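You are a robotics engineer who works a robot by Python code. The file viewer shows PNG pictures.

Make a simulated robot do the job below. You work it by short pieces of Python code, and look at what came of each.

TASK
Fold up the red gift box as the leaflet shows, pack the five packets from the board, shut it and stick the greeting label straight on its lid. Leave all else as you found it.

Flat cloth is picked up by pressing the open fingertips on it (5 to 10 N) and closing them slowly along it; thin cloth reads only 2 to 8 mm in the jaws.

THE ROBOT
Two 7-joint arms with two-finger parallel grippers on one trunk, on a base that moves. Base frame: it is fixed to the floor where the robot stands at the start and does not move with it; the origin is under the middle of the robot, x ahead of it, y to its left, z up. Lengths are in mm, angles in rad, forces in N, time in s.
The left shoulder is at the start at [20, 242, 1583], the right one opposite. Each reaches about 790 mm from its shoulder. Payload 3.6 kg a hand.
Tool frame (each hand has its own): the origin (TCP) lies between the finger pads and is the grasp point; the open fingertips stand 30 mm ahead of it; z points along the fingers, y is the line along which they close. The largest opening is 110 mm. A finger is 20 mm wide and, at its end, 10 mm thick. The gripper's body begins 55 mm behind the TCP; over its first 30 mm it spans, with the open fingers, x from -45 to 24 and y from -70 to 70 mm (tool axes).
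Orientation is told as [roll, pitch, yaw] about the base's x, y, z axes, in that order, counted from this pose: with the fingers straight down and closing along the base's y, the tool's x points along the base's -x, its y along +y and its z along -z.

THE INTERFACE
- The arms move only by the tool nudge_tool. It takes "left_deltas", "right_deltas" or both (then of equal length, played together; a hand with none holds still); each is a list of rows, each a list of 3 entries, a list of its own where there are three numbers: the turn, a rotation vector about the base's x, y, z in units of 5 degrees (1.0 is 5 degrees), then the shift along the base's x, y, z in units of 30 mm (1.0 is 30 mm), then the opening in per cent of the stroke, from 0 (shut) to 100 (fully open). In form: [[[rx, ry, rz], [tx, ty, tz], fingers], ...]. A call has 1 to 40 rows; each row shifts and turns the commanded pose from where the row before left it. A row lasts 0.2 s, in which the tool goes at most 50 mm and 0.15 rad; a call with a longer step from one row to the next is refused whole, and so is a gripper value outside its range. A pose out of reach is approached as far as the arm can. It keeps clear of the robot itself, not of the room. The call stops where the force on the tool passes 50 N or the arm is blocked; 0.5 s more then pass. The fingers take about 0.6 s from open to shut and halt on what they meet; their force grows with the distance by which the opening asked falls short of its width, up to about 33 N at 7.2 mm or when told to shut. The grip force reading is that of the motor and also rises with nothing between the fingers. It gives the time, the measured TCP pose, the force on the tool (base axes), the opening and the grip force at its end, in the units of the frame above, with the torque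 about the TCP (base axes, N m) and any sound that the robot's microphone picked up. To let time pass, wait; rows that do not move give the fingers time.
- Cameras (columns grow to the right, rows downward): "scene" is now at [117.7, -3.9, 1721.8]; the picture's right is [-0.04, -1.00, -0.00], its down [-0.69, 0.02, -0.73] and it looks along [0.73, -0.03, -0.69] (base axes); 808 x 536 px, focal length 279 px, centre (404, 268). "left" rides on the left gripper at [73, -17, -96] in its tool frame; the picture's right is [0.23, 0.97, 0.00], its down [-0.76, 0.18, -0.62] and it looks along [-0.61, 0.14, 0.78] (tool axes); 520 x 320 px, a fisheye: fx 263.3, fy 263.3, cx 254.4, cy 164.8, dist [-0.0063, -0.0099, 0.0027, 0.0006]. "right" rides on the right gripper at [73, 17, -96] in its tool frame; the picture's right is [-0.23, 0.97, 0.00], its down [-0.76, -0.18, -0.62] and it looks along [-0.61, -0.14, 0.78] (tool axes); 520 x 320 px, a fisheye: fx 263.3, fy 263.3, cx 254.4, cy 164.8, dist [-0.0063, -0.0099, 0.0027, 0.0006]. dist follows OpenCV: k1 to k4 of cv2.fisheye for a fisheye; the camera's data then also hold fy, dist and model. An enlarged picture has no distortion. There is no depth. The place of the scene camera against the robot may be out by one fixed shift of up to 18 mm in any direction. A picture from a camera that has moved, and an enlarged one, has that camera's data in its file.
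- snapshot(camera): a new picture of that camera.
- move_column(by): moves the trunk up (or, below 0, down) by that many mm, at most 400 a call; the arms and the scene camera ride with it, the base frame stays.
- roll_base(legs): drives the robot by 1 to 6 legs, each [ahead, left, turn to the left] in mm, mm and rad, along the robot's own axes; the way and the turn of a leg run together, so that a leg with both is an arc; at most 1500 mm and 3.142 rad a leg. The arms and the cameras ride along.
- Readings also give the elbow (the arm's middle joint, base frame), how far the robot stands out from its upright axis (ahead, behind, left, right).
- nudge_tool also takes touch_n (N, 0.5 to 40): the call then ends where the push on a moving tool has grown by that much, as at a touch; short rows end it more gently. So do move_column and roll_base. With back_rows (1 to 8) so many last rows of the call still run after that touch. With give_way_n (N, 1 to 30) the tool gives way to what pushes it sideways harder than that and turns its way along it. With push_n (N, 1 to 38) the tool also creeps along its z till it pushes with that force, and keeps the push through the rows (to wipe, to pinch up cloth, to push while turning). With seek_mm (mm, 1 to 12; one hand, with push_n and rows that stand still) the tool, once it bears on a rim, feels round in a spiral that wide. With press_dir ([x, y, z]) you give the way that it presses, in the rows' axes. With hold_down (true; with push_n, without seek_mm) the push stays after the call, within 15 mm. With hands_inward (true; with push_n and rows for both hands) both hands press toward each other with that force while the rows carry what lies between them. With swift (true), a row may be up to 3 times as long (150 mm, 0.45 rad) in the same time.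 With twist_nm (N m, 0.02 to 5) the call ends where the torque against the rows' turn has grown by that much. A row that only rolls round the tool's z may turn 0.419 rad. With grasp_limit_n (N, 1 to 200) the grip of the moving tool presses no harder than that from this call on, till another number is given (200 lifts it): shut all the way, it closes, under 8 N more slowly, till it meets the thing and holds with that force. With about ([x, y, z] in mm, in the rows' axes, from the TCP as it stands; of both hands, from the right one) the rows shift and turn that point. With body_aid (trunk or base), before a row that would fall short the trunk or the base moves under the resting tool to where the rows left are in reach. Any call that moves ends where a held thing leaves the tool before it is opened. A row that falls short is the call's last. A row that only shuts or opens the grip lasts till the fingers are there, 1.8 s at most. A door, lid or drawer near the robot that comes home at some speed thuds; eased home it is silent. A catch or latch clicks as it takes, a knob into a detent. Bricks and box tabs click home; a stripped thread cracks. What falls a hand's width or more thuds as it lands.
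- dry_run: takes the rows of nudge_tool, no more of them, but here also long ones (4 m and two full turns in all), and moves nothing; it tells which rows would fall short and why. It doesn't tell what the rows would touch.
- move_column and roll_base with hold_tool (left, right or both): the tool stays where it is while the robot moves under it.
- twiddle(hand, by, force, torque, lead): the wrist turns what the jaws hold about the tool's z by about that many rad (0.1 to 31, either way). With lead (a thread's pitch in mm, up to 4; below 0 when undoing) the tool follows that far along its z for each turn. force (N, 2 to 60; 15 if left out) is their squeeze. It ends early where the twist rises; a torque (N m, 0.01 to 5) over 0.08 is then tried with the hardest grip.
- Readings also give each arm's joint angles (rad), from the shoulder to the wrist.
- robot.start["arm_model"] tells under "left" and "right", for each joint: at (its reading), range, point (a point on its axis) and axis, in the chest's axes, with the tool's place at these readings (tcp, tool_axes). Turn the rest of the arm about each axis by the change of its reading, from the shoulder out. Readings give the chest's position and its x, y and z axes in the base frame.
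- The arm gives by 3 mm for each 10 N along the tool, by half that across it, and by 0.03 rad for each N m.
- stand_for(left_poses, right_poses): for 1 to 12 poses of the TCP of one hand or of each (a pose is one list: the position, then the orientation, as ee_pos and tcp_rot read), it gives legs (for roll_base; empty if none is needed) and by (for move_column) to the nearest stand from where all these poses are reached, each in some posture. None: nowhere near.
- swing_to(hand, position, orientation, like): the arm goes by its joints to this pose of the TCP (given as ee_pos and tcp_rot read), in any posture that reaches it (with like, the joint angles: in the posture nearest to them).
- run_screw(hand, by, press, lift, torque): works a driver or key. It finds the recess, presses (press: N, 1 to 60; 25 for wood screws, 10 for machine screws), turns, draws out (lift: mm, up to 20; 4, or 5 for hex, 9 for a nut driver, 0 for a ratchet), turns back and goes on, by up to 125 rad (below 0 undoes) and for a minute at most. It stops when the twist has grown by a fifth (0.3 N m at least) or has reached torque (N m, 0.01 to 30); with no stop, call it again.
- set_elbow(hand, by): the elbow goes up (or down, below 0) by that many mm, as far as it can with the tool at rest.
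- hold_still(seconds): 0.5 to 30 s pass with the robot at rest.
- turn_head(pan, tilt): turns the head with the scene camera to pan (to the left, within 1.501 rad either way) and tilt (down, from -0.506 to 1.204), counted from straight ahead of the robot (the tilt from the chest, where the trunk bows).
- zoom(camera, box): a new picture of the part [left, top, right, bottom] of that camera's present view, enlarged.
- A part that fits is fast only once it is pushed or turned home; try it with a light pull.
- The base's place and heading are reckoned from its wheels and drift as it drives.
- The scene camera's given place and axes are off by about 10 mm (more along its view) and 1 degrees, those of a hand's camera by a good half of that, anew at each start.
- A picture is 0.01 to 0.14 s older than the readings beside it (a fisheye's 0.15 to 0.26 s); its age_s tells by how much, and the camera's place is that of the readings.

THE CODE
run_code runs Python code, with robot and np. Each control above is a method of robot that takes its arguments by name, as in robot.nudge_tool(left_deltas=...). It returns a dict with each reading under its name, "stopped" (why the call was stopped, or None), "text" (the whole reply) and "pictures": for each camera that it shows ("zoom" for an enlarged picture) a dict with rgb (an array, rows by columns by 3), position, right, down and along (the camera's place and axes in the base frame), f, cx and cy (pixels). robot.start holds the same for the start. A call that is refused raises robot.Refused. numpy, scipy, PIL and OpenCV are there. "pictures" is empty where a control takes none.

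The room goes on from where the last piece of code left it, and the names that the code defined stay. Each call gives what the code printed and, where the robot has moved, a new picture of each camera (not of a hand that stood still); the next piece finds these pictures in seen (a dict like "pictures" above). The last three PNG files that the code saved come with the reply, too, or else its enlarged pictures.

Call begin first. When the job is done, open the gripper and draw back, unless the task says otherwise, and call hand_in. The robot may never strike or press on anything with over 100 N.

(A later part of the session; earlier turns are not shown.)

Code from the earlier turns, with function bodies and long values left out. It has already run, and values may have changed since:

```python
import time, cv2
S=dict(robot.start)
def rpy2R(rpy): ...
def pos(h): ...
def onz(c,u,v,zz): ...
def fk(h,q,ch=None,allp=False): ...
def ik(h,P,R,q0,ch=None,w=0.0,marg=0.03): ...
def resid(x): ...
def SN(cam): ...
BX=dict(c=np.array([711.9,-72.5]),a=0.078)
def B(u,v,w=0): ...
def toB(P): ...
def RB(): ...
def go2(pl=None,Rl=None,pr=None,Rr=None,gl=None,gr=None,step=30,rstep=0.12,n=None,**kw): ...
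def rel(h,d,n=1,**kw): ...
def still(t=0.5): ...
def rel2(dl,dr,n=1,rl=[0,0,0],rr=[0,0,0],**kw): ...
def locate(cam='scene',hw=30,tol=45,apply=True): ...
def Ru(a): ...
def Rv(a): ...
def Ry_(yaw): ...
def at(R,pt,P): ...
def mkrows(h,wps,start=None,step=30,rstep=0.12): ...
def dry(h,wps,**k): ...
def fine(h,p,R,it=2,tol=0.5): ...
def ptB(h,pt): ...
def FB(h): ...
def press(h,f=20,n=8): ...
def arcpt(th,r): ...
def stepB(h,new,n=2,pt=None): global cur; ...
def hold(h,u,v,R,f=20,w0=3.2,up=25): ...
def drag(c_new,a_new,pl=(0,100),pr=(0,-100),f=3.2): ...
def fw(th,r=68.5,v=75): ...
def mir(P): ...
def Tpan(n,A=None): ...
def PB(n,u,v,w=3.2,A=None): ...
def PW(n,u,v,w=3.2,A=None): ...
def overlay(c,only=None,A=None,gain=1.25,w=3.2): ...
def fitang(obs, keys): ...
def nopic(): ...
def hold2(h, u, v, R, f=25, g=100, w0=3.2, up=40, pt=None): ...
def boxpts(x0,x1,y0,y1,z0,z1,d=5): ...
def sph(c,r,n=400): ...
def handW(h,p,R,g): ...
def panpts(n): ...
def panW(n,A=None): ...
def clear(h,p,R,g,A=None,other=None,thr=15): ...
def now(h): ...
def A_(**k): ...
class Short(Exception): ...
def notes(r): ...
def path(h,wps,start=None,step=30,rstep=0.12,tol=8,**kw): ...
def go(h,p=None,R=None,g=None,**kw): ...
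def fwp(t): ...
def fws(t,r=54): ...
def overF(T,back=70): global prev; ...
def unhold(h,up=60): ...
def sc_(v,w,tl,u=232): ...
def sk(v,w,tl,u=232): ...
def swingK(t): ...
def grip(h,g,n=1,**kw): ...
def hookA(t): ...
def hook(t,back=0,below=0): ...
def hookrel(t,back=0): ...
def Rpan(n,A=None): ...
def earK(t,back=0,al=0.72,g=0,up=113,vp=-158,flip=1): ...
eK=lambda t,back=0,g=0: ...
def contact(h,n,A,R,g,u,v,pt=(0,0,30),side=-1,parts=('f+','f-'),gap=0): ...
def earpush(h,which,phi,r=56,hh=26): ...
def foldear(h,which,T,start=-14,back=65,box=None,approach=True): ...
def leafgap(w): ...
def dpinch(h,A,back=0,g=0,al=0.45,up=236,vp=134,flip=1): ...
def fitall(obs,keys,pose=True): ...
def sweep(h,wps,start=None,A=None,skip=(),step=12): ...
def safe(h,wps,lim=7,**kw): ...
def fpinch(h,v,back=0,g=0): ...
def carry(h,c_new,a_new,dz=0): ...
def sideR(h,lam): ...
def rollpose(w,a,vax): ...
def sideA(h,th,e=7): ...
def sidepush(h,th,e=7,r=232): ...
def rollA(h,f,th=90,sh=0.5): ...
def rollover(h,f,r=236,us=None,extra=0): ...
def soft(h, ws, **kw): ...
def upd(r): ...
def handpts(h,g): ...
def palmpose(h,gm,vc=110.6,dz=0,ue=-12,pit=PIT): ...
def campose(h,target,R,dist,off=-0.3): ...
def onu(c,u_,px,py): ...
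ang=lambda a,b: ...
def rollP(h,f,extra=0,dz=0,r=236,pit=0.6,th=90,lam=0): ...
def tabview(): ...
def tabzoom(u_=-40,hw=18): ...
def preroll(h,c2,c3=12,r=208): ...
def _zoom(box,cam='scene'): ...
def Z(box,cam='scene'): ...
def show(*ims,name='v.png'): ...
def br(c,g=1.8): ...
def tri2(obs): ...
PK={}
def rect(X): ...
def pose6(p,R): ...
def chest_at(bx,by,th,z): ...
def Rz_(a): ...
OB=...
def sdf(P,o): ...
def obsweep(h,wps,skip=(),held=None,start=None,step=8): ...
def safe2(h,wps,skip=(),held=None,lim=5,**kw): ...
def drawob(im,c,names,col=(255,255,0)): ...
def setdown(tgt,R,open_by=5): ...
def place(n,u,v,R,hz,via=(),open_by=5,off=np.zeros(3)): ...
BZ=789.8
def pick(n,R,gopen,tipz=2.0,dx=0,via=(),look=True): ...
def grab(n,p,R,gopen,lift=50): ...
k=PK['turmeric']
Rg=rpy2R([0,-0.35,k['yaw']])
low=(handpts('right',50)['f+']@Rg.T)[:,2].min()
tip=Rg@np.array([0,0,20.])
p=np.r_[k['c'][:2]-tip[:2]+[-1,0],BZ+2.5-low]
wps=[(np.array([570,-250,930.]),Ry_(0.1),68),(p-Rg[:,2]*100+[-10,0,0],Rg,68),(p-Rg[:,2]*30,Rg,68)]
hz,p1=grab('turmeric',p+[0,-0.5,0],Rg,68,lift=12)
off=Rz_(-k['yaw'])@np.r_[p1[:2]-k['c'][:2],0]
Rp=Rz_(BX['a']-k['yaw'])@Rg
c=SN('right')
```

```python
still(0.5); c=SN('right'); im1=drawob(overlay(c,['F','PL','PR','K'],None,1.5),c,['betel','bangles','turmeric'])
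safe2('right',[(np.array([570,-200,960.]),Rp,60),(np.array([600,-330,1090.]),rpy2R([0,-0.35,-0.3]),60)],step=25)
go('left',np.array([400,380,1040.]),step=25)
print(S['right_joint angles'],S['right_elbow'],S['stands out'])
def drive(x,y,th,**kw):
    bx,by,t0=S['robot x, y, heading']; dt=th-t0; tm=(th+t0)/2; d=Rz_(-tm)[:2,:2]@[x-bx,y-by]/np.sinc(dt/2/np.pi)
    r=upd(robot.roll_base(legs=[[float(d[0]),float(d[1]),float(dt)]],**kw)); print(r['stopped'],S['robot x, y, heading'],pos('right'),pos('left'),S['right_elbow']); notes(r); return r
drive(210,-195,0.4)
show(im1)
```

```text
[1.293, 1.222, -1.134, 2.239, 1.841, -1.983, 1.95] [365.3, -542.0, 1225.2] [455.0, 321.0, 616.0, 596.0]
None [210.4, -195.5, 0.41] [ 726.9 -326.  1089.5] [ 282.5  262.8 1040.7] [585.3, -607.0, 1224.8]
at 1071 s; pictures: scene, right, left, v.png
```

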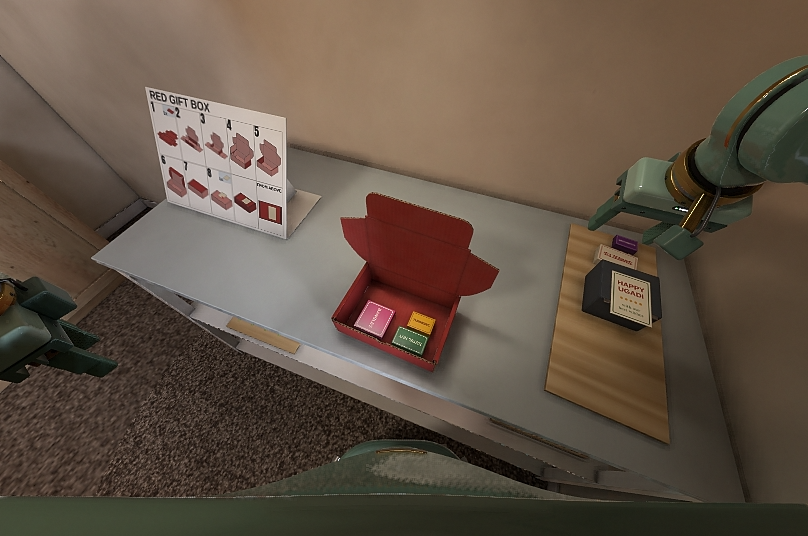

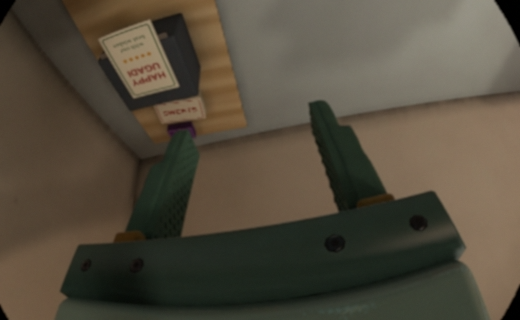

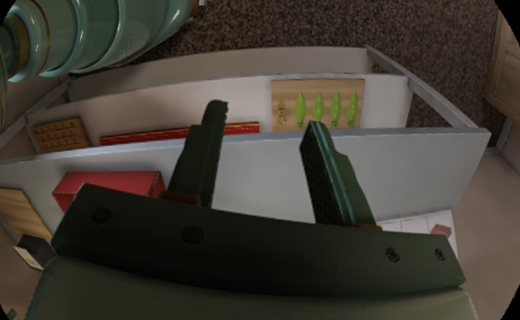

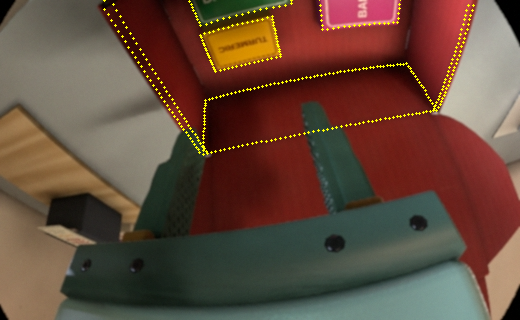

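```python
Rg=rpy2R([0,-0.3,PK['sweets']['yaw']])
go('right',np.array([880,-330,1100.]),Rg,g=100,step=25); print(S['right_elbow'])
r=upd(robot.move_column(by=-160)); print(r['stopped'],pos('left'),pos('right'),S['chest position'],S['chest axes'][0],S['right_elbow'],S['right_joint angles'])
for n in ['sweets','kumkum']:
    k=PK[n]; 
    for pit in [0.2,0.3,0.4]:
        R=rpy2R([0,-pit,k['yaw']]); low=(handpts('right',50)['f+']@R.T)[:,2].min(); tip=R@np.array([0,0,20.])
        p=np.r_[k['c'][:2]-tip[:2],BZ+2.5-low]
        q,ep,er=ik('right',p,R,np.array(S['right_joint angles']),w=0.01)
        print(n,pit,p.round(1),round(ep,1),q.round(2),fk('right',q,None,True)[2][3].round(0),obsweep('right',[(p,R,100 if n=='sweets' else 70)],skip=('sweets','kumkum'),start=(p+[0,0,100],R,100)))
```

```text
[634.7, -531.1, 1222.0]
None [296.2 269.8 857.6] [ 878.8 -328.7  942. ] [285.6, -161.3, 1105.1] [0.8927, 0.3874, -0.2304] [657.5, -554.9, 1064.1] [1.518, 1.089, -1.127, 1.763, 1.876, -2.028, 1.796]
sweets 0.2 [ 946.7 -478.   824.2] 0.0 [ 1.28  1.14 -1.08  1.21  1.73 -1.59  0.98] [ 637. -569. 1036.] (19.4, 'cam/label wp0 s=1.00')
sweets 0.3 [ 944.8 -477.8  824.6] 0.0 [ 1.26  1.2  -1.12  1.33  1.64 -1.45  1.02] [ 625. -584. 1041.] (7.7, 'cam/label wp0 s=1.00')
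sweets 0.4 [ 942.9 -477.6  824.8] 0.0 [ 1.24  1.26 -1.16  1.44  1.52 -1.32  1.07] [ 614. -597. 1046.] (-4.5, 'cam/stand wp0 s=1.00')
kumkum 0.2 [1012.1 -501.   824.2] 0.0 [ 1.48  0.84 -1.11  0.52  1.7  -1.54  0.53] [ 687. -484. 1041.] (28.2, 'cam/stand wp0 s=1.00')
kumkum 0.3 [1010.2 -500.8  824.6] 0.0 [ 1.39  0.97 -1.09  0.8   1.64 -1.44  0.65] [ 667. -523. 1033.] (15.0, 'cam/stand wp0 s=1.00')
kumkum 0.4 [1008.3 -500.7  824.8] 0.0 [ 1.32  1.05 -1.1   0.97  1.56 -1.31  0.72] [ 652. -547. 1031.] (4.3, 'cam/stand wp0 s=1.00')
at 1075 s; pictures: scene, right, left
```

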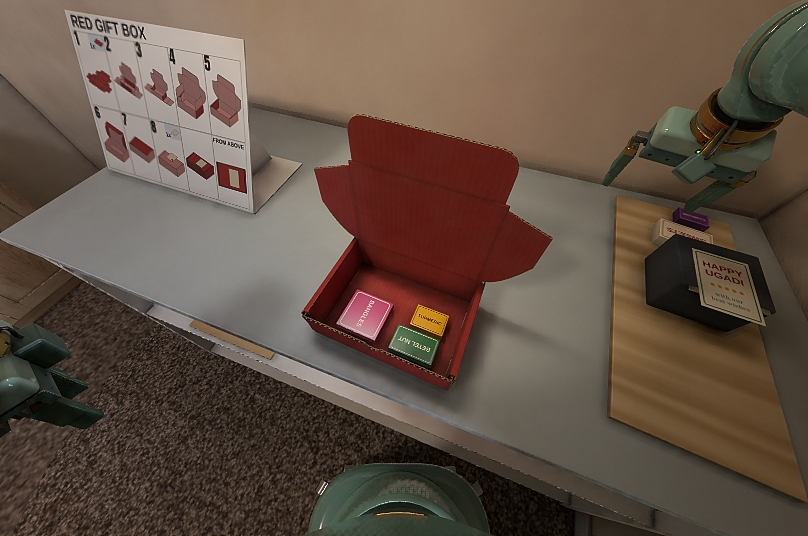

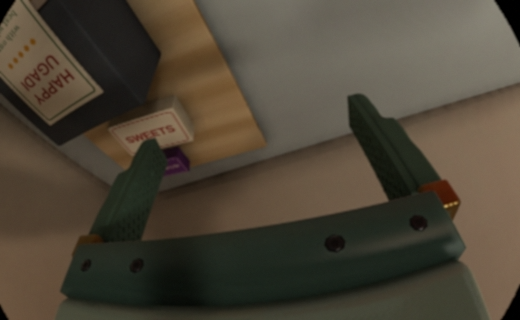

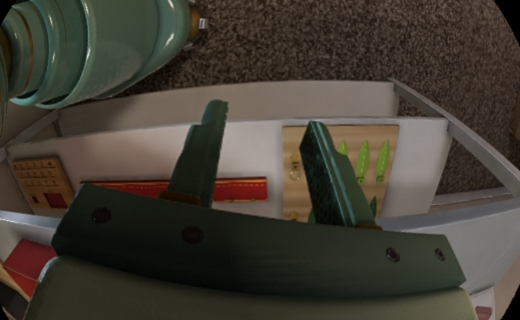

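```python
k=PK['sweets']; Rg=rpy2R([0,-0.2,k['yaw']])
low=(handpts('right',50)['f+']@Rg.T)[:,2].min(); tip=Rg@np.array([0,0,20.])
p=np.r_[k['c'][:2]-tip[:2]+[-5,0.6],BZ+2.5-low]
safe2('right',[(p+[0,40,110],Rg,100),(p+[0,0,90],Rg,100),(p+[0,0,45],Rg,100)],step=20,lim=8); still(0.6)
print(S['right_joint angles'],S['right_elbow'])
c=SN('right'); b=Z([620,180,790,340],'scene')
show(cv2.resize(drawob(br(c,1.4),c,['sweets','kumkum','stand']),None,fx=2,fy=2),drawob(br(b,1.3),b,['sweets','kumkum','label']))
```

```text
[1.325, 1.166, -1.021, 1.272, 1.792, -1.749, 1.119] [637.5, -575.5, 1047.4]
at 1079 s; pictures: scene, right, v.png
```

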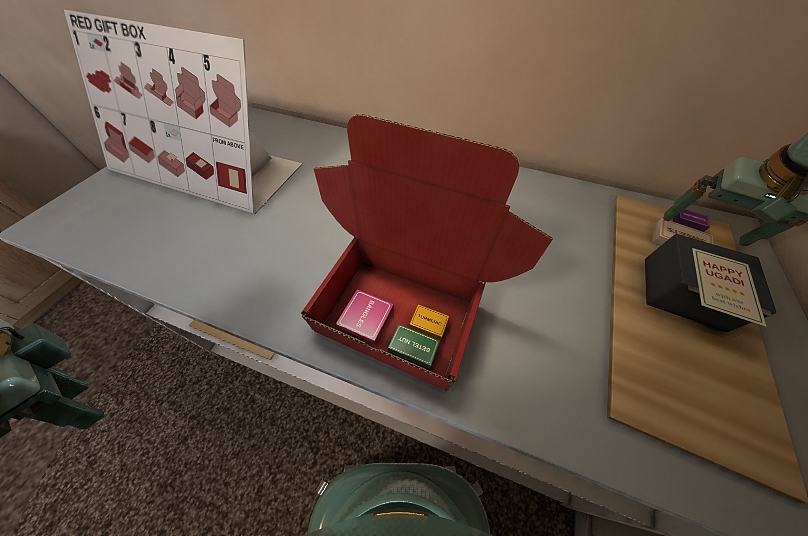

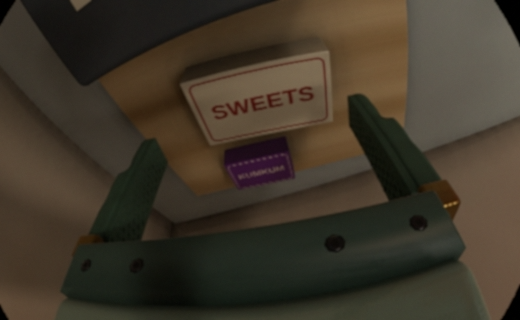

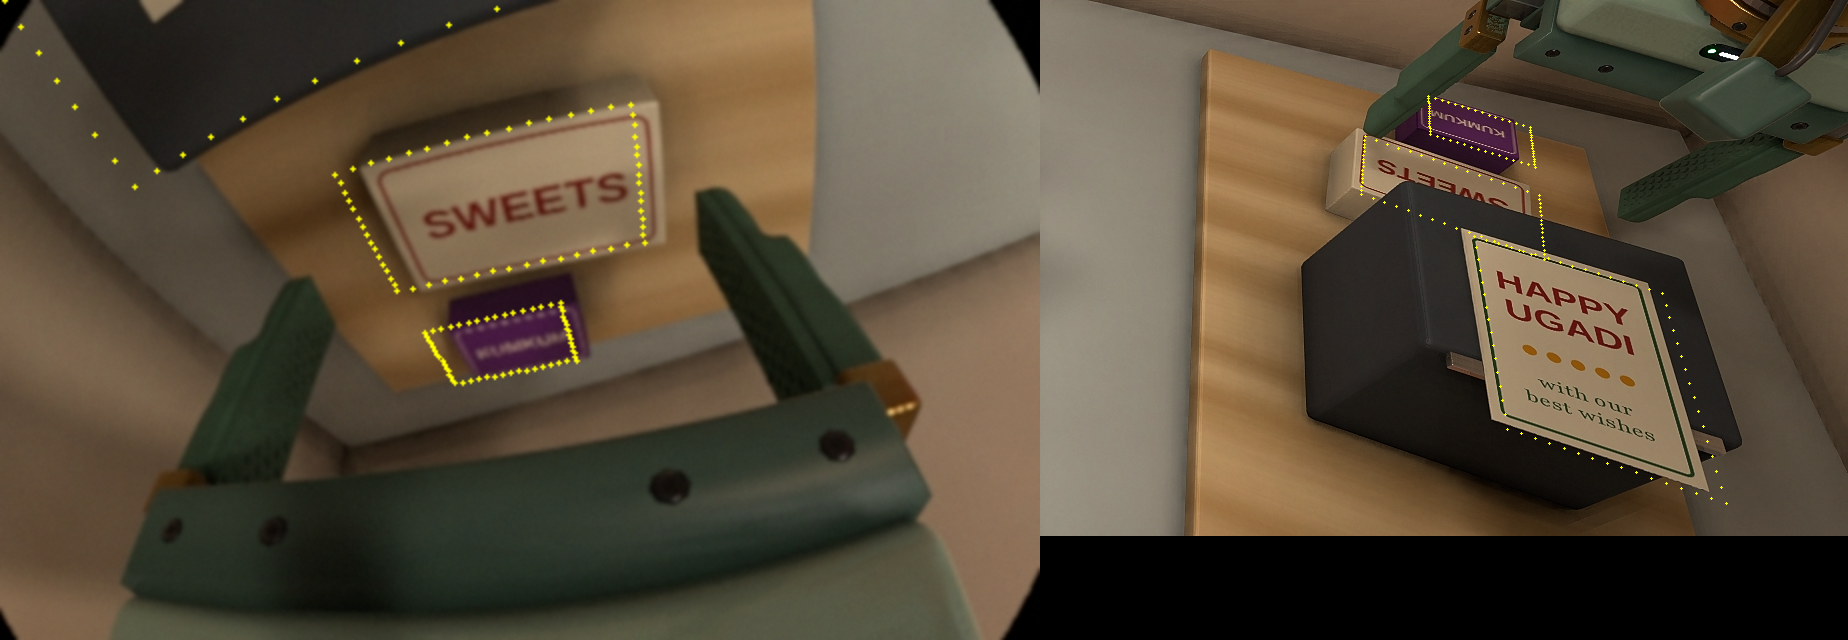

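```python
Xs=[onz(c,u/2,v/2,811.3) for u,v in [(361,166),(659,99),(665,243),(420,291)]]; print(np.round(Xs,1),rect(Xs),PK['sweets'])
Xk=[onz(c,u/2,v/2,812) for u,v in [(449,328),(584,300),(590,355),(476,377)]]; print(np.round(Xk,1),rect(Xk),PK['kumkum'])
Xl=[onz(b,u-1040,v,866) for u,v in [(1708,490),(1491,419),(1462,229),(1648,284)]]; print(np.round(Xl,1),rect(Xl))
c1=Z([290,290,350,345],'scene'); c2=Z([415,350,475,400],'scene')
show(overlay(c1,['SL','F','base'],None,1.4,w=0),overlay(c2,['SR','F','base'],None,1.4,w=0))
```

```text
[[ 919.9 -511.3  811.3]
 [ 930.1 -422.2  811.3]
 [ 986.1 -429.3  811.3]
 [ 975.4 -518.6  811.3]] {'c': array([ 952.88935212, -470.32598821,  811.3       ]), 'lx': 56.19532206748295, 'ly': 89.79979789116761, 'yaw': -0.12075752151466877} {'c': array([ 950.62961173, -478.50266529,  811.26454325]), 'lx': 53.60423446466215, 'ly': 90.29818736716986, 'yaw': -0.1161321600733468, 'h': np.float64(21.764543251033842)}
[[ 997.8 -517.   812. ]
 [1002.9 -463.6  812. ]
 [1037.5 -469.2  812. ]
 [1032.7 -520.   812. ]] {'c': array([1017.735579  , -492.44835361,  812.        ]), 'lx': 35.042432749082536, 'ly': 52.373078062216905, 'yaw': -0.10542774759922376} {'c': array([1016.10126976, -501.36706929,  812.59229459]), 'lx': 37.25782644397846, 'ly': 54.54622653173767, 'yaw': -0.08814107140116846, 'h': np.float64(23.092294594410077)}
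[[ 737.6 -503.2  866. ]
 [ 738.3 -426.8  866. ]
 [ 852.5 -430.4  866. ]
 [ 851.1 -506.6  866. ]] {'c': array([ 794.86725867, -466.74053886,  866.        ]), 'lx': 113.9394253132131, 'ly': 76.30912932783414, 'yaw': -0.023794426068471045}
at 1079 s; pictures: v.png
```

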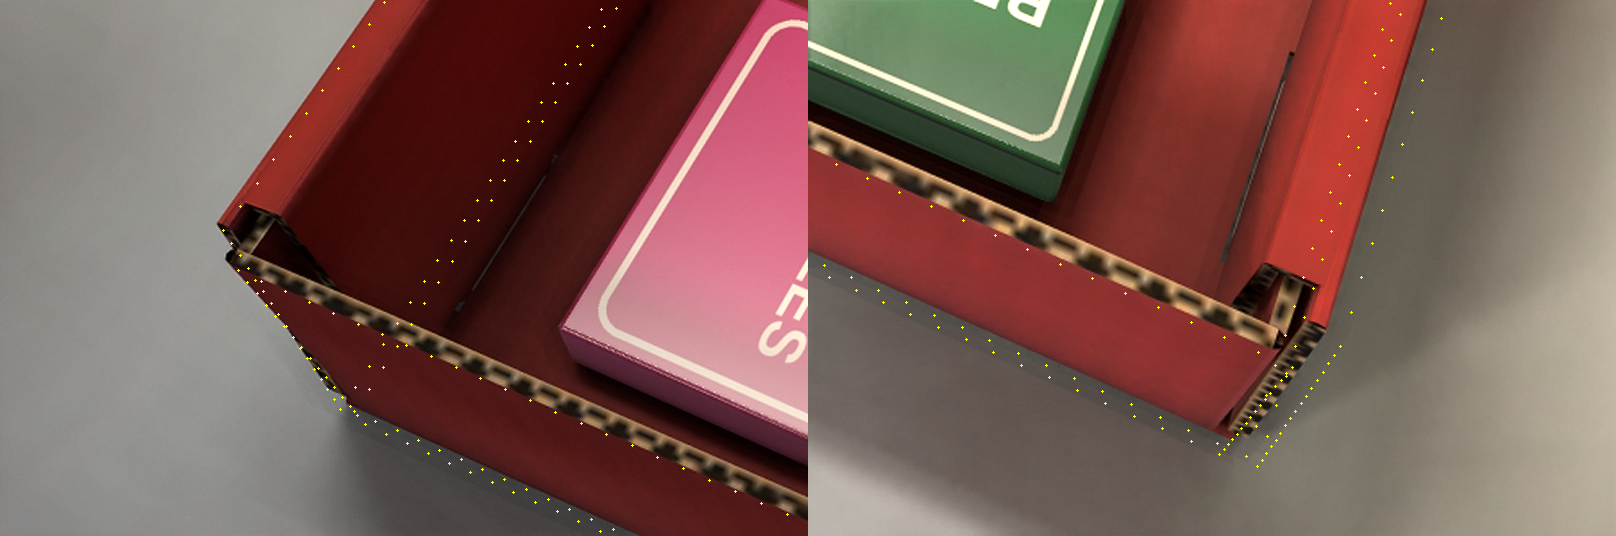

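```python
inbox={n:toB(OB[n][0]) for n in ['betel','bangles','turmeric']}
def syncbox():
    for n,q in inbox.items(): OB[n]=(B(*q),RB(),OB[n][2])
obs=[(c1,'F',(-143.5,110,0),(226,259)),(c2,'F',(-143.5,-110,0),(466,349)),(c1,'base',(-76,113.5,0),(348,402)),(c2,'base',(-76,-113.5,0),(424,437)),
(c1,'SL',(-77,181.7,0),(217,224)),(c2,'SR',(-77,-181.7,0),(520,329))]
fitall(obs,['F']); syncbox()
for n,X in [('sweets',Xs),('kumkum',Xk)]:
    r_=rect(X); PK[n]['c']=np.r_[r_['c'][:2],PK[n]['c'][2]]; OB[n]=(np.r_[r_['c'][:2],OB[n][0][2]],OB[n][1],OB[n][2])
for n in ['stand','label','plate']: OB[n]=(OB[n][0]+[2.5,7,0],OB[n][1],OB[n][2])
k=PK['sweets']; k['yaw']=-0.119; Rg=rpy2R([0,-0.2,k['yaw']])
p=np.r_[k['c'][:2]-tip[:2]+[-5,0.6],BZ+2.5-low]
go('right',p+[0,0,30],Rg,step=10)
hz,p1=grab('sweets',p,Rg,100,lift=15)
assert S['right_opening']>80
off=Rz_(-k['yaw'])@np.r_[p1[:2]-k['c'][:2],0]; off[1]=0; print(off,hz)
go('right',pos('right')+[0,0,100],Rg,step=15); still(0.5); print(S['right_opening'],FB('right'),S['right_elbow'])
```

```text
box [580.7 -25.5] 0.0072 {'F': 86.8} [0.4 0.4 0.3 0.4 0.7 0.3]
at [-1.2 -0.5 -2.3] [0.5 1.  0.2]
89.4 12.6 [-0.  -1.   1.6]
89.4 [-0.2 -0.1 -0.8]
[-10.04482789   0.           0.        ] 33.700000000000045
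89.4 [ 0.7 -0.  -0.9] [644.0, -571.5, 1065.3]
at 1089 s; pictures: scene, right
```

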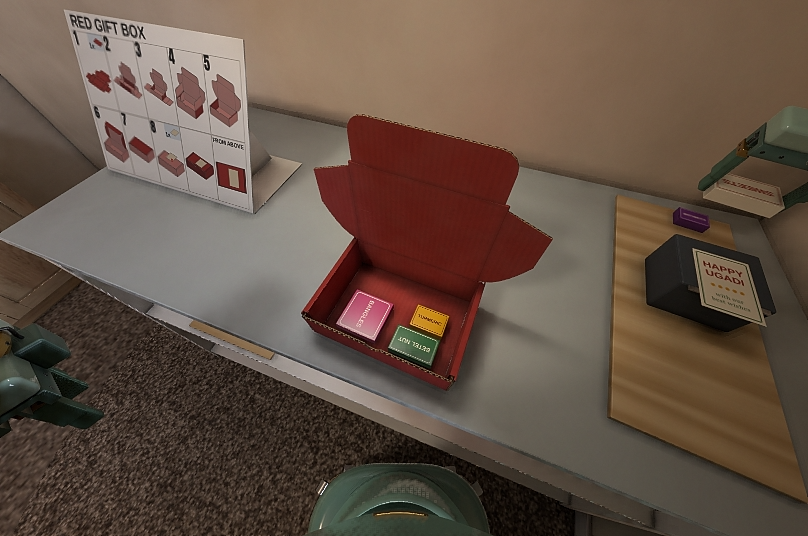

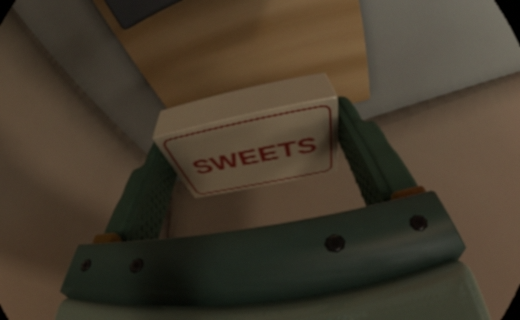

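```python
go('right',np.array([860,-310,950.]),Rg,step=20); print(S['right_elbow'])
r=upd(robot.move_column(by=130)); print(r['stopped'],pos('right'),S['chest position'],S['right_elbow'],S['right_joint angles'])
Rp=Rz_(BX['a']-k['yaw'])@Rg
tgt=B(42.5,35,3.1+hz)+RB()@off
via=[(np.array([740,-295,960.]),Rg,0),(np.array([595,-270,925.]),Rp,0),(np.array([585,-150,925.]),Rp,0),(tgt+[-15,0,100],Rp,0)]
dry('right',via+[(tgt,Rp,0)])
q=np.array(S['right_joint angles'])
for w in via+[(tgt,Rp,0)]:
    q,ep,er=ik('right',w[0],w[1],q,w=0.01); print(round(ep,1),q.round(2),fk('right',q,None,True)[2][3].round(0))
chk=[(w[0],w[1],86) for w in via]+[(tgt+[0,0,100],Rp,86),(tgt,Rp,86)]
print(sweep('right',chk),obsweep('right',chk,('sweets',)))
```

```text
[665.4, -537.8, 1070.8]
None [ 859.2 -308.6 1077.8] [247.3, -178.6, 1233.9] [645.6, -531.5, 1219.1] [1.59, 0.949, -1.335, 1.555, 1.998, -2.009, 1.765]
every row is in reach
0.0 [ 1.33  1.07 -1.43  2.03  1.7  -1.78  1.99] [ 617. -565. 1175.]
0.0 [ 1.2   1.   -1.58  2.45  1.51 -1.9   2.41] [ 616. -552. 1143.]
0.0 [ 1.3   0.56 -1.62  2.19  1.66 -2.02  2.64] [ 656. -418. 1128.]
0.0 [ 1.31  0.08 -1.56  1.57  1.66 -1.97  2.47] [ 627. -272. 1118.]
0.0 [ 1.15  0.04 -1.63  1.32  1.39 -1.7   2.24] [ 602. -270. 1072.]
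(np.float64(1.6), 'f+/base s=1.00') (3.1, 'f-/turmeric wp5 s=1.00')
at 1094 s; pictures: scene, right, left
```

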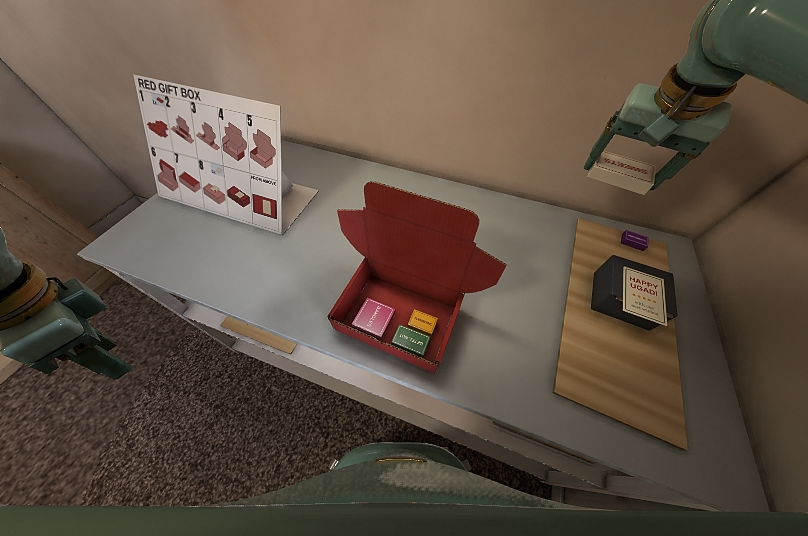

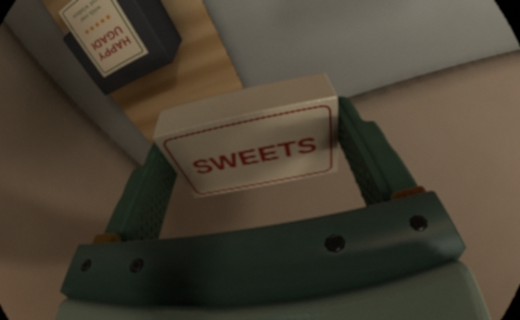

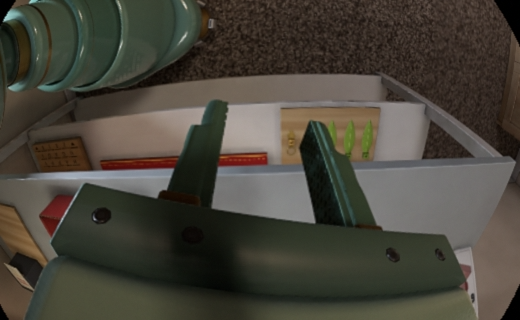

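```python
path('right',via+[(tgt+[-4,0,60],Rp,0)],step=20); still(0.6)
print(S['right_joint angles'],S['right_elbow'],S['right_opening'])
c=SN('right')
show(cv2.resize(drawob(overlay(c,['F','PL','PR','K','lid'],None,1.7),c,['betel','bangles','turmeric']),None,fx=2,fy=2))
```

```text
[1.236, 0.075, -1.569, 1.477, 1.541, -1.883, 2.431] [619.2, -273.1, 1096.9] 89.4
at 1102 s; pictures: scene, right, v.png
```

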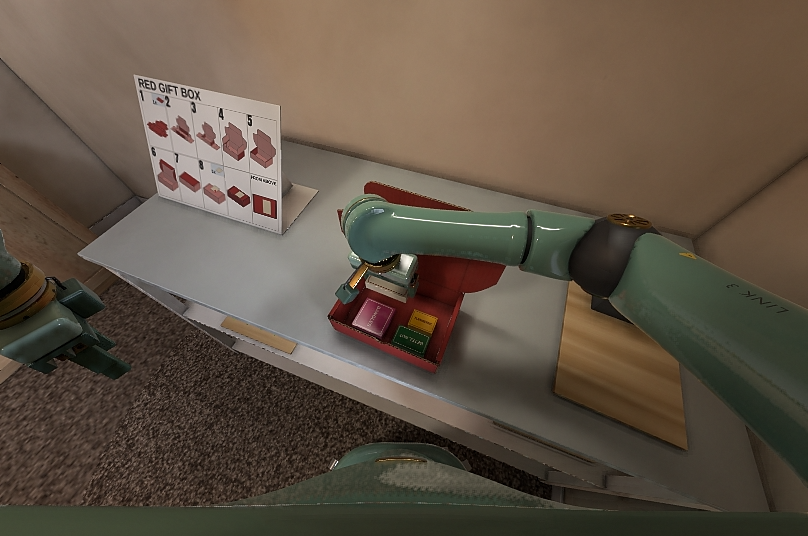

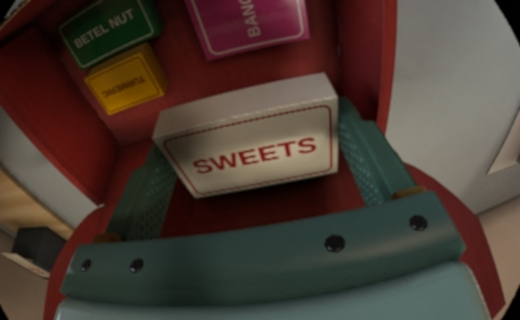

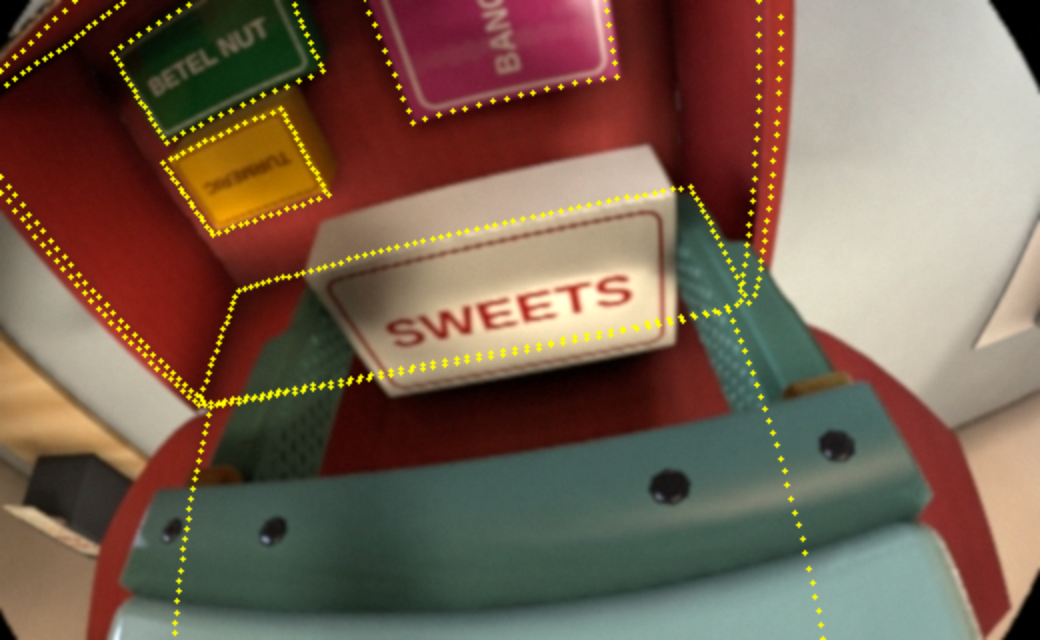

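```python
tgt=B(43,36,3.1+hz)+RB()@off
go('right',tgt+[0,0,28],Rp,step=8); fine('right',tgt+[0,0,24],Rp); print(toB(pos('right')).round(1),toB(tgt).round(1))
r=go('right',tgt+[0,0,6],Rp,step=3,touch_n=3); print(toB(pos('right')).round(1),FB('right'))
assert not r['stopped']
setdown(tgt,Rp,4.5)
OB['sweets']=(B(43,36,3.1+11),RB(),np.array([27.5,45,11])); inbox['sweets']=toB(OB['sweets'][0])
still(0.6); c=SN('right')
show(cv2.resize(drawob(overlay(c,['F','PL','PR','K'],None,1.7),c,['betel','bangles','turmeric','sweets']),None,fx=2,fy=2))
```

```text
[33.8 36.3 61.4] [33.  36.  36.8]
[33.5 36.4 43.9] [-0.1 -0.2 -0.5]
above [33.2 36.5 44. ]
STOP stopped in row 4 (right hand): the force on the tool changed by as much as was asked; the 
down [33.4 36.1 37.8] [ 0.5  0.1 -0.6]
open 93.6 [-0.2 -0.3 -0.4]
at 1114 s; pictures: scene, right, v.png
```

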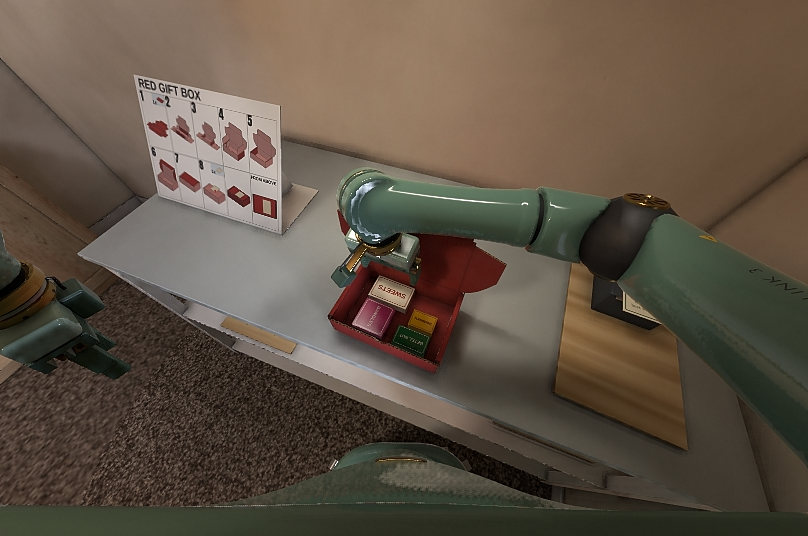

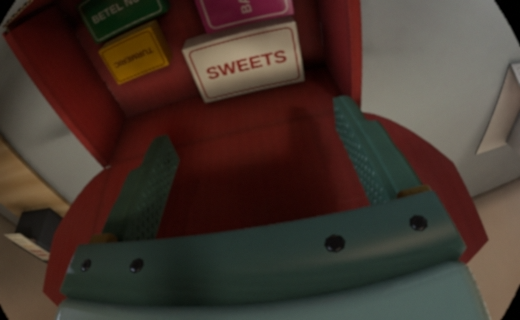

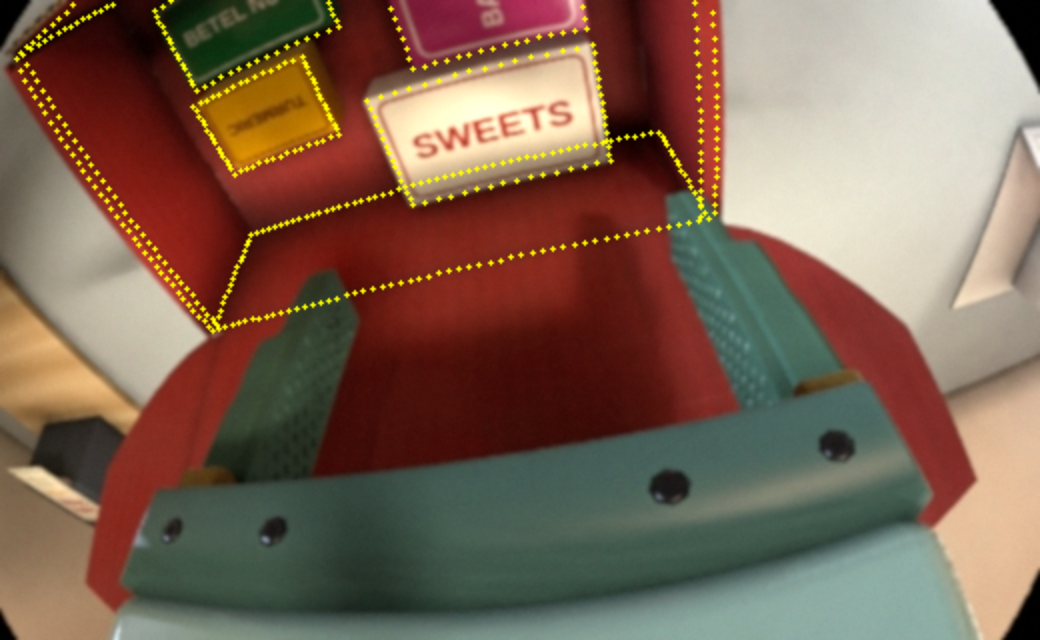

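```python
k=PK['kumkum']; k['yaw']=-0.095; Rg=rpy2R([0,-0.26,k['yaw']])
safe2('right',[(w[0],w[1],70) for w in via[::-1]]+[(np.array([860,-310,1075.]),Rg,70)],step=25)
r=upd(robot.move_column(by=-135)); print(r['stopped'],pos('right'),S['chest position'],S['right_elbow'])
low=(handpts('right',50)['f+']@Rg.T)[:,2].min(); tip=Rg@np.array([0,0,20.])
p=np.r_[k['c'][:2]-tip[:2]+[-3,0.3],BZ+3-low]
safe2('right',[(p+[-30,60,120],Rg,70),(p+[0,0,85],Rg,70),(p+[0,0,35],Rg,70)],step=20,lim=8); still(0.6)
print(S['right_joint angles'],S['right_elbow'],obsweep('right',[(p,Rg,70)],('kumkum',)))
c=SN('right')
show(cv2.resize(drawob(br(c,1.6),c,['kumkum','stand']),None,fx=2,fy=2))
```

```text
None [ 860.  -310.   941.6] [288.5, -161.6, 1098.2] [661.0, -550.9, 1075.8]
[1.484, 0.977, -1.098, 0.84, 1.7, -1.62, 0.812] [673.6, -522.7, 1043.8] (17.9, 'cam/stand wp0 s=1.00')
at 1126 s; pictures: scene, right, left, v.png
```

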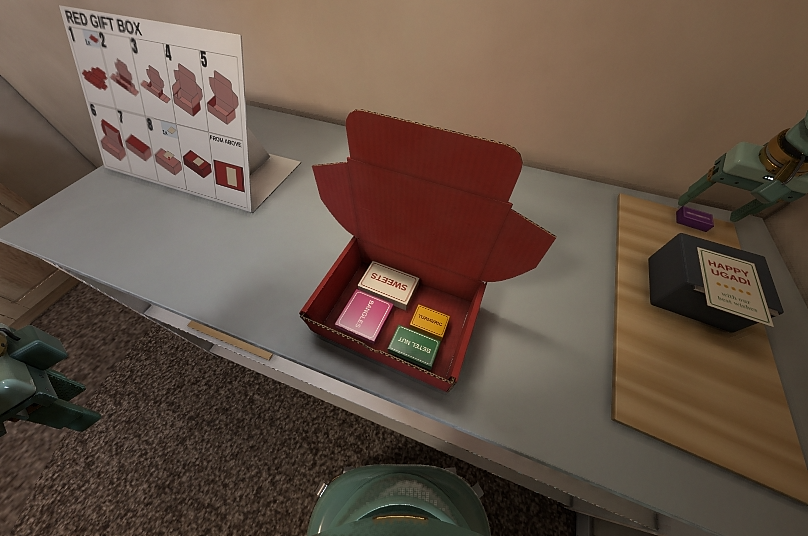

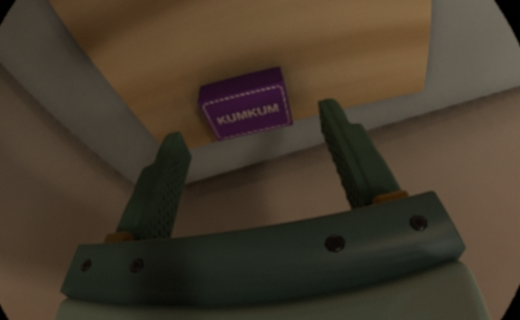

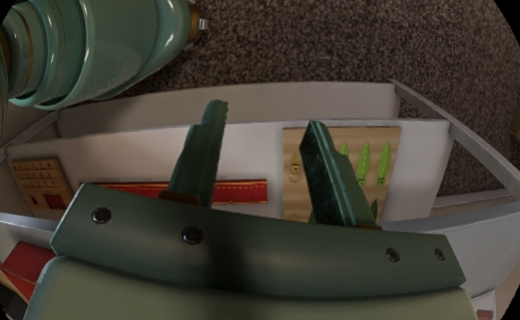

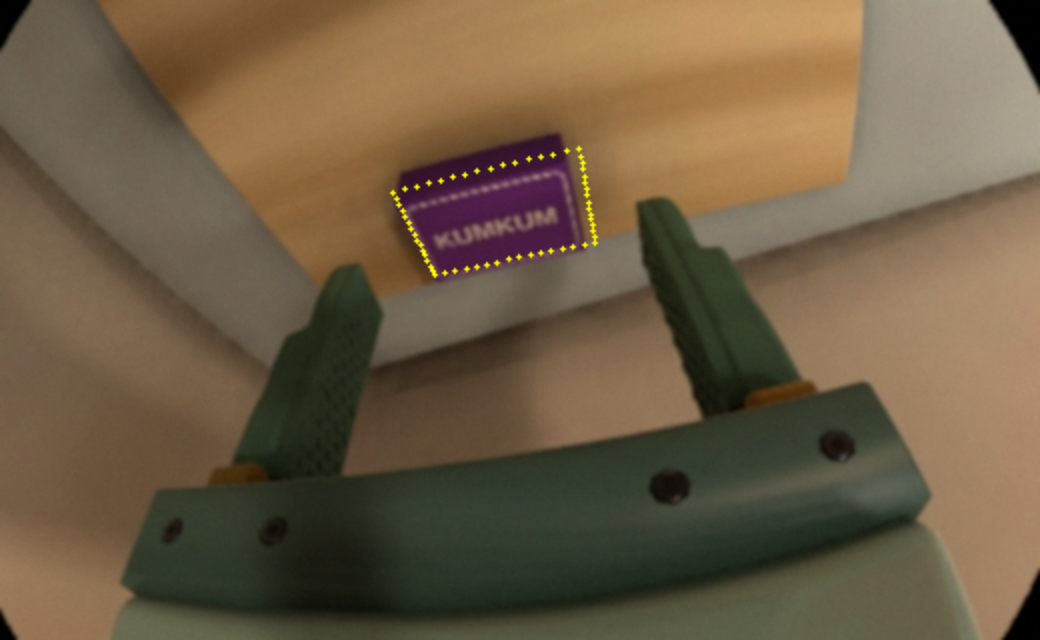

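```python
Xk=[onz(c,u/2,v/2,812) for u,v in [(399,203),(570,163),(586,248),(441,281)]]; r_=rect(Xk); print(r_,k)
k['c'][:2]=r_['c'][:2]; OB['kumkum']=(np.r_[k['c'][:2],OB['kumkum'][0][2]],OB['kumkum'][1],OB['kumkum'][2])
p=np.r_[k['c'][:2]-tip[:2]+[-3,0.3],BZ+3.5-low]
hz,p1=grab('kumkum',p,Rg,70,lift=15)
assert S['right_opening']>45
off=Rz_(-k['yaw'])@np.r_[p1[:2]-k['c'][:2],0]; off[1]=0; print(off,hz)
safe2('right',[(pos('right')+[-5,10,90],Rg,0),(np.array([940,-380,945.]),Rg,0),(np.array([860,-310,950.]),Rg,0)],skip=('kumkum',),step=20)
r=upd(robot.move_column(by=135)); print(r['stopped'],pos('right'),S['chest position'],S['right_opening'])
Rp=Rz_(BX['a']-k['yaw'])@Rg
tgt=B(50.5,-54,3.1+hz)+RB()@off
via=[(np.array([740,-295,960.]),Rg,0),(np.array([595,-270,925.]),Rp,0),(np.array([585,-150,925.]),Rp,0),(tgt+[-15,0,100],Rp,0)]
chk=[(w[0],w[1],53) for w in via]+[(tgt+[0,0,100],Rp,53),(tgt+[0,0,8],Rp,53)]
print(sweep('right',chk),obsweep('right',chk,('kumkum',)))
path('right',via+[(tgt+[-3,0,50],Rp,0)],step=20); still(0.6)
c=SN('right')
show(cv2.resize(drawob(overlay(c,['F','PL','PR','K','lid'],None,1.7),c,['betel','bangles','turmeric','sweets']),None,fx=2,fy=2))
```

```text
{'c': array([1021.86253843, -494.16320462,  812.        ]), 'lx': 35.94590333706076, 'ly': 50.982497647624704, 'yaw': -0.07657594354595491} {'c': array([1017.735579  , -492.44835361,  812.59229459]), 'lx': 37.25782644397846, 'ly': 54.54622653173767, 'yaw': -0.095, 'h': np.float64(23.092294594410077)}
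at [-0.4 -0.3 -0.5] [ 0.6  0.2 -0.7]
53.2 13.0 [0.5 0.3 1.2]
53.2 [-0.4  0.  -1. ]
[-8.86651457  0.          0.        ] 35.40000000000009
None [ 860.5 -309.8 1083.6] [248.6, -178.8, 1232.3] 53.2
(np.float64(2.8), 'body/lid s=1.00') (5.3, 'f+/sweets wp5 s=1.00')
at 1146 s; pictures: scene, right, left, v.png
```

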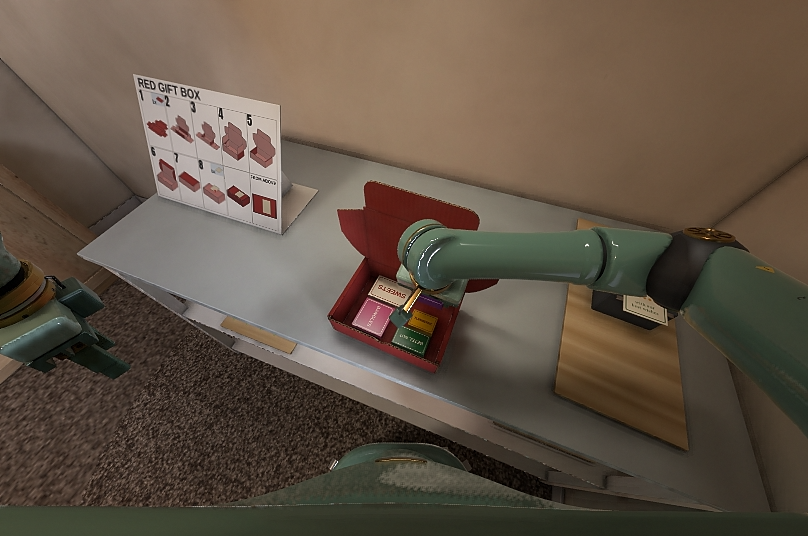

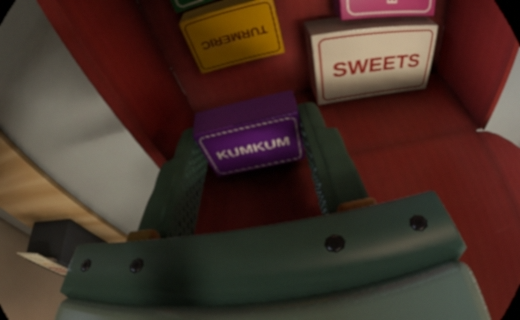

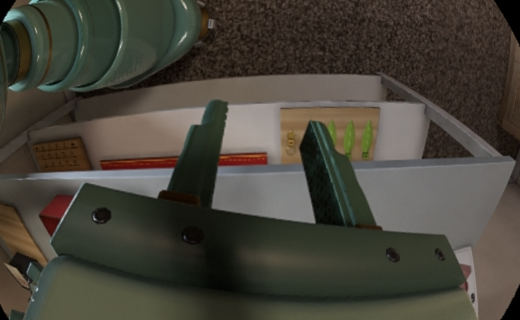

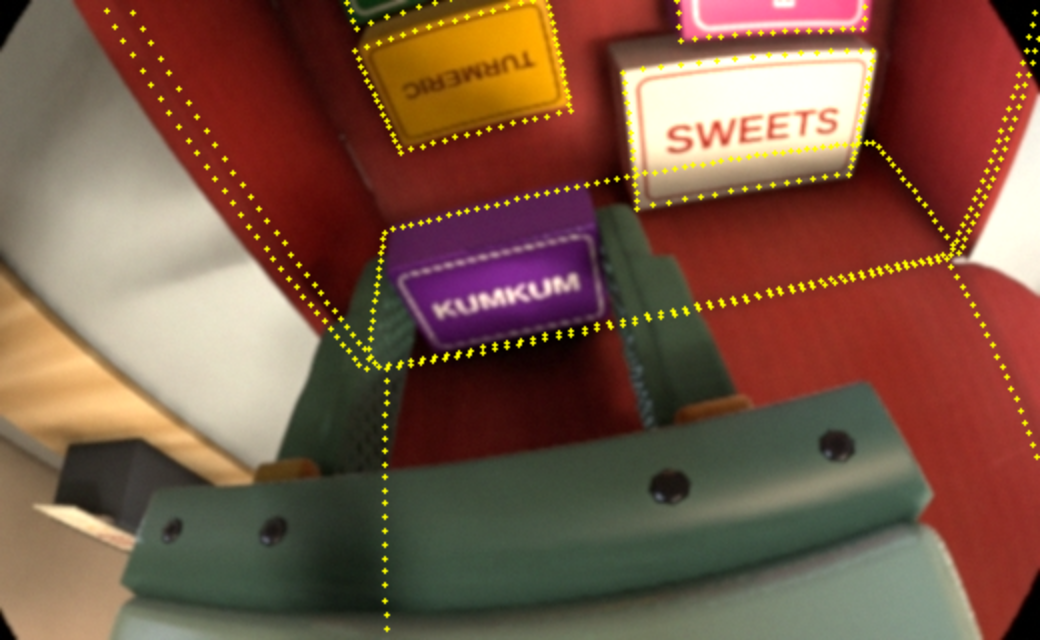

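```python
zt=pos('right')[2]-hz+22
Xk=[toB(onz(c,u/2,v/2,zt)) for u,v in [(393,273),(597,226),(611,317),(436,352)]]; print(np.round(Xk,1),np.mean(Xk,0)-toB(pos('right')))
du=(np.mean(Xk,0)-toB(pos('right')))[0]
tgt=B(49-du,-54.5,3.1+hz); print(toB(tgt))
go('right',tgt+[0,0,28],Rp,step=8); fine('right',tgt+[0,0,25],Rp); print(toB(pos('right')).round(1))
r=go('right',tgt+[0,0,6],Rp,step=3,touch_n=3); print(toB(pos('right')).round(1),FB('right'))
assert not r['stopped']
still(0.5)
r=rel('right',[0,0,-10],8,touch_n=2.0); print('down',toB(pos('right')).round(1),FB('right'))
grip('right',(S['right_opening']+4.5)/1.1,4)
go('right',pos('right')+[-2,0,30],step=8,tol=10); go('right',pos('right')+[-35,0,70],step=20,tol=10)
OB['kumkum']=(B(49,-54.5,3.1+11),RB(),np.array([18.5,27,11])); inbox['kumkum']=toB(OB['kumkum'][0])
go('right',B(-10,-40,150),Ry_(0),g=100,step=20)
still(0.6); c=SN('right')
show(cv2.resize(drawob(overlay(c,['F','PL','PR','K'],None,1.7),c,list(inbox)),None,fx=2,fy=2))
```

```text
[[ 28.1 -79.6  76.3]
 [ 27.4 -28.4  76.3]
 [ 63.6 -28.1  76.3]
 [ 64.1 -80.9  76.3]] [  7.93775308  -0.46243731 -13.4       ]
[ 41.06224692 -54.5         38.5       ]
[ 41.1 -54.4  64.7]
[ 42.8 -55.1  44.2] [-0.3  0.5 -0.3]
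STOP stopped in row 7 (right hand): the force on the tool changed by as much as was asked; the 
down [ 40.8 -54.9  39.3] [-0.1  0.2  1.6]
at 1159 s; pictures: scene, right, v.png
```

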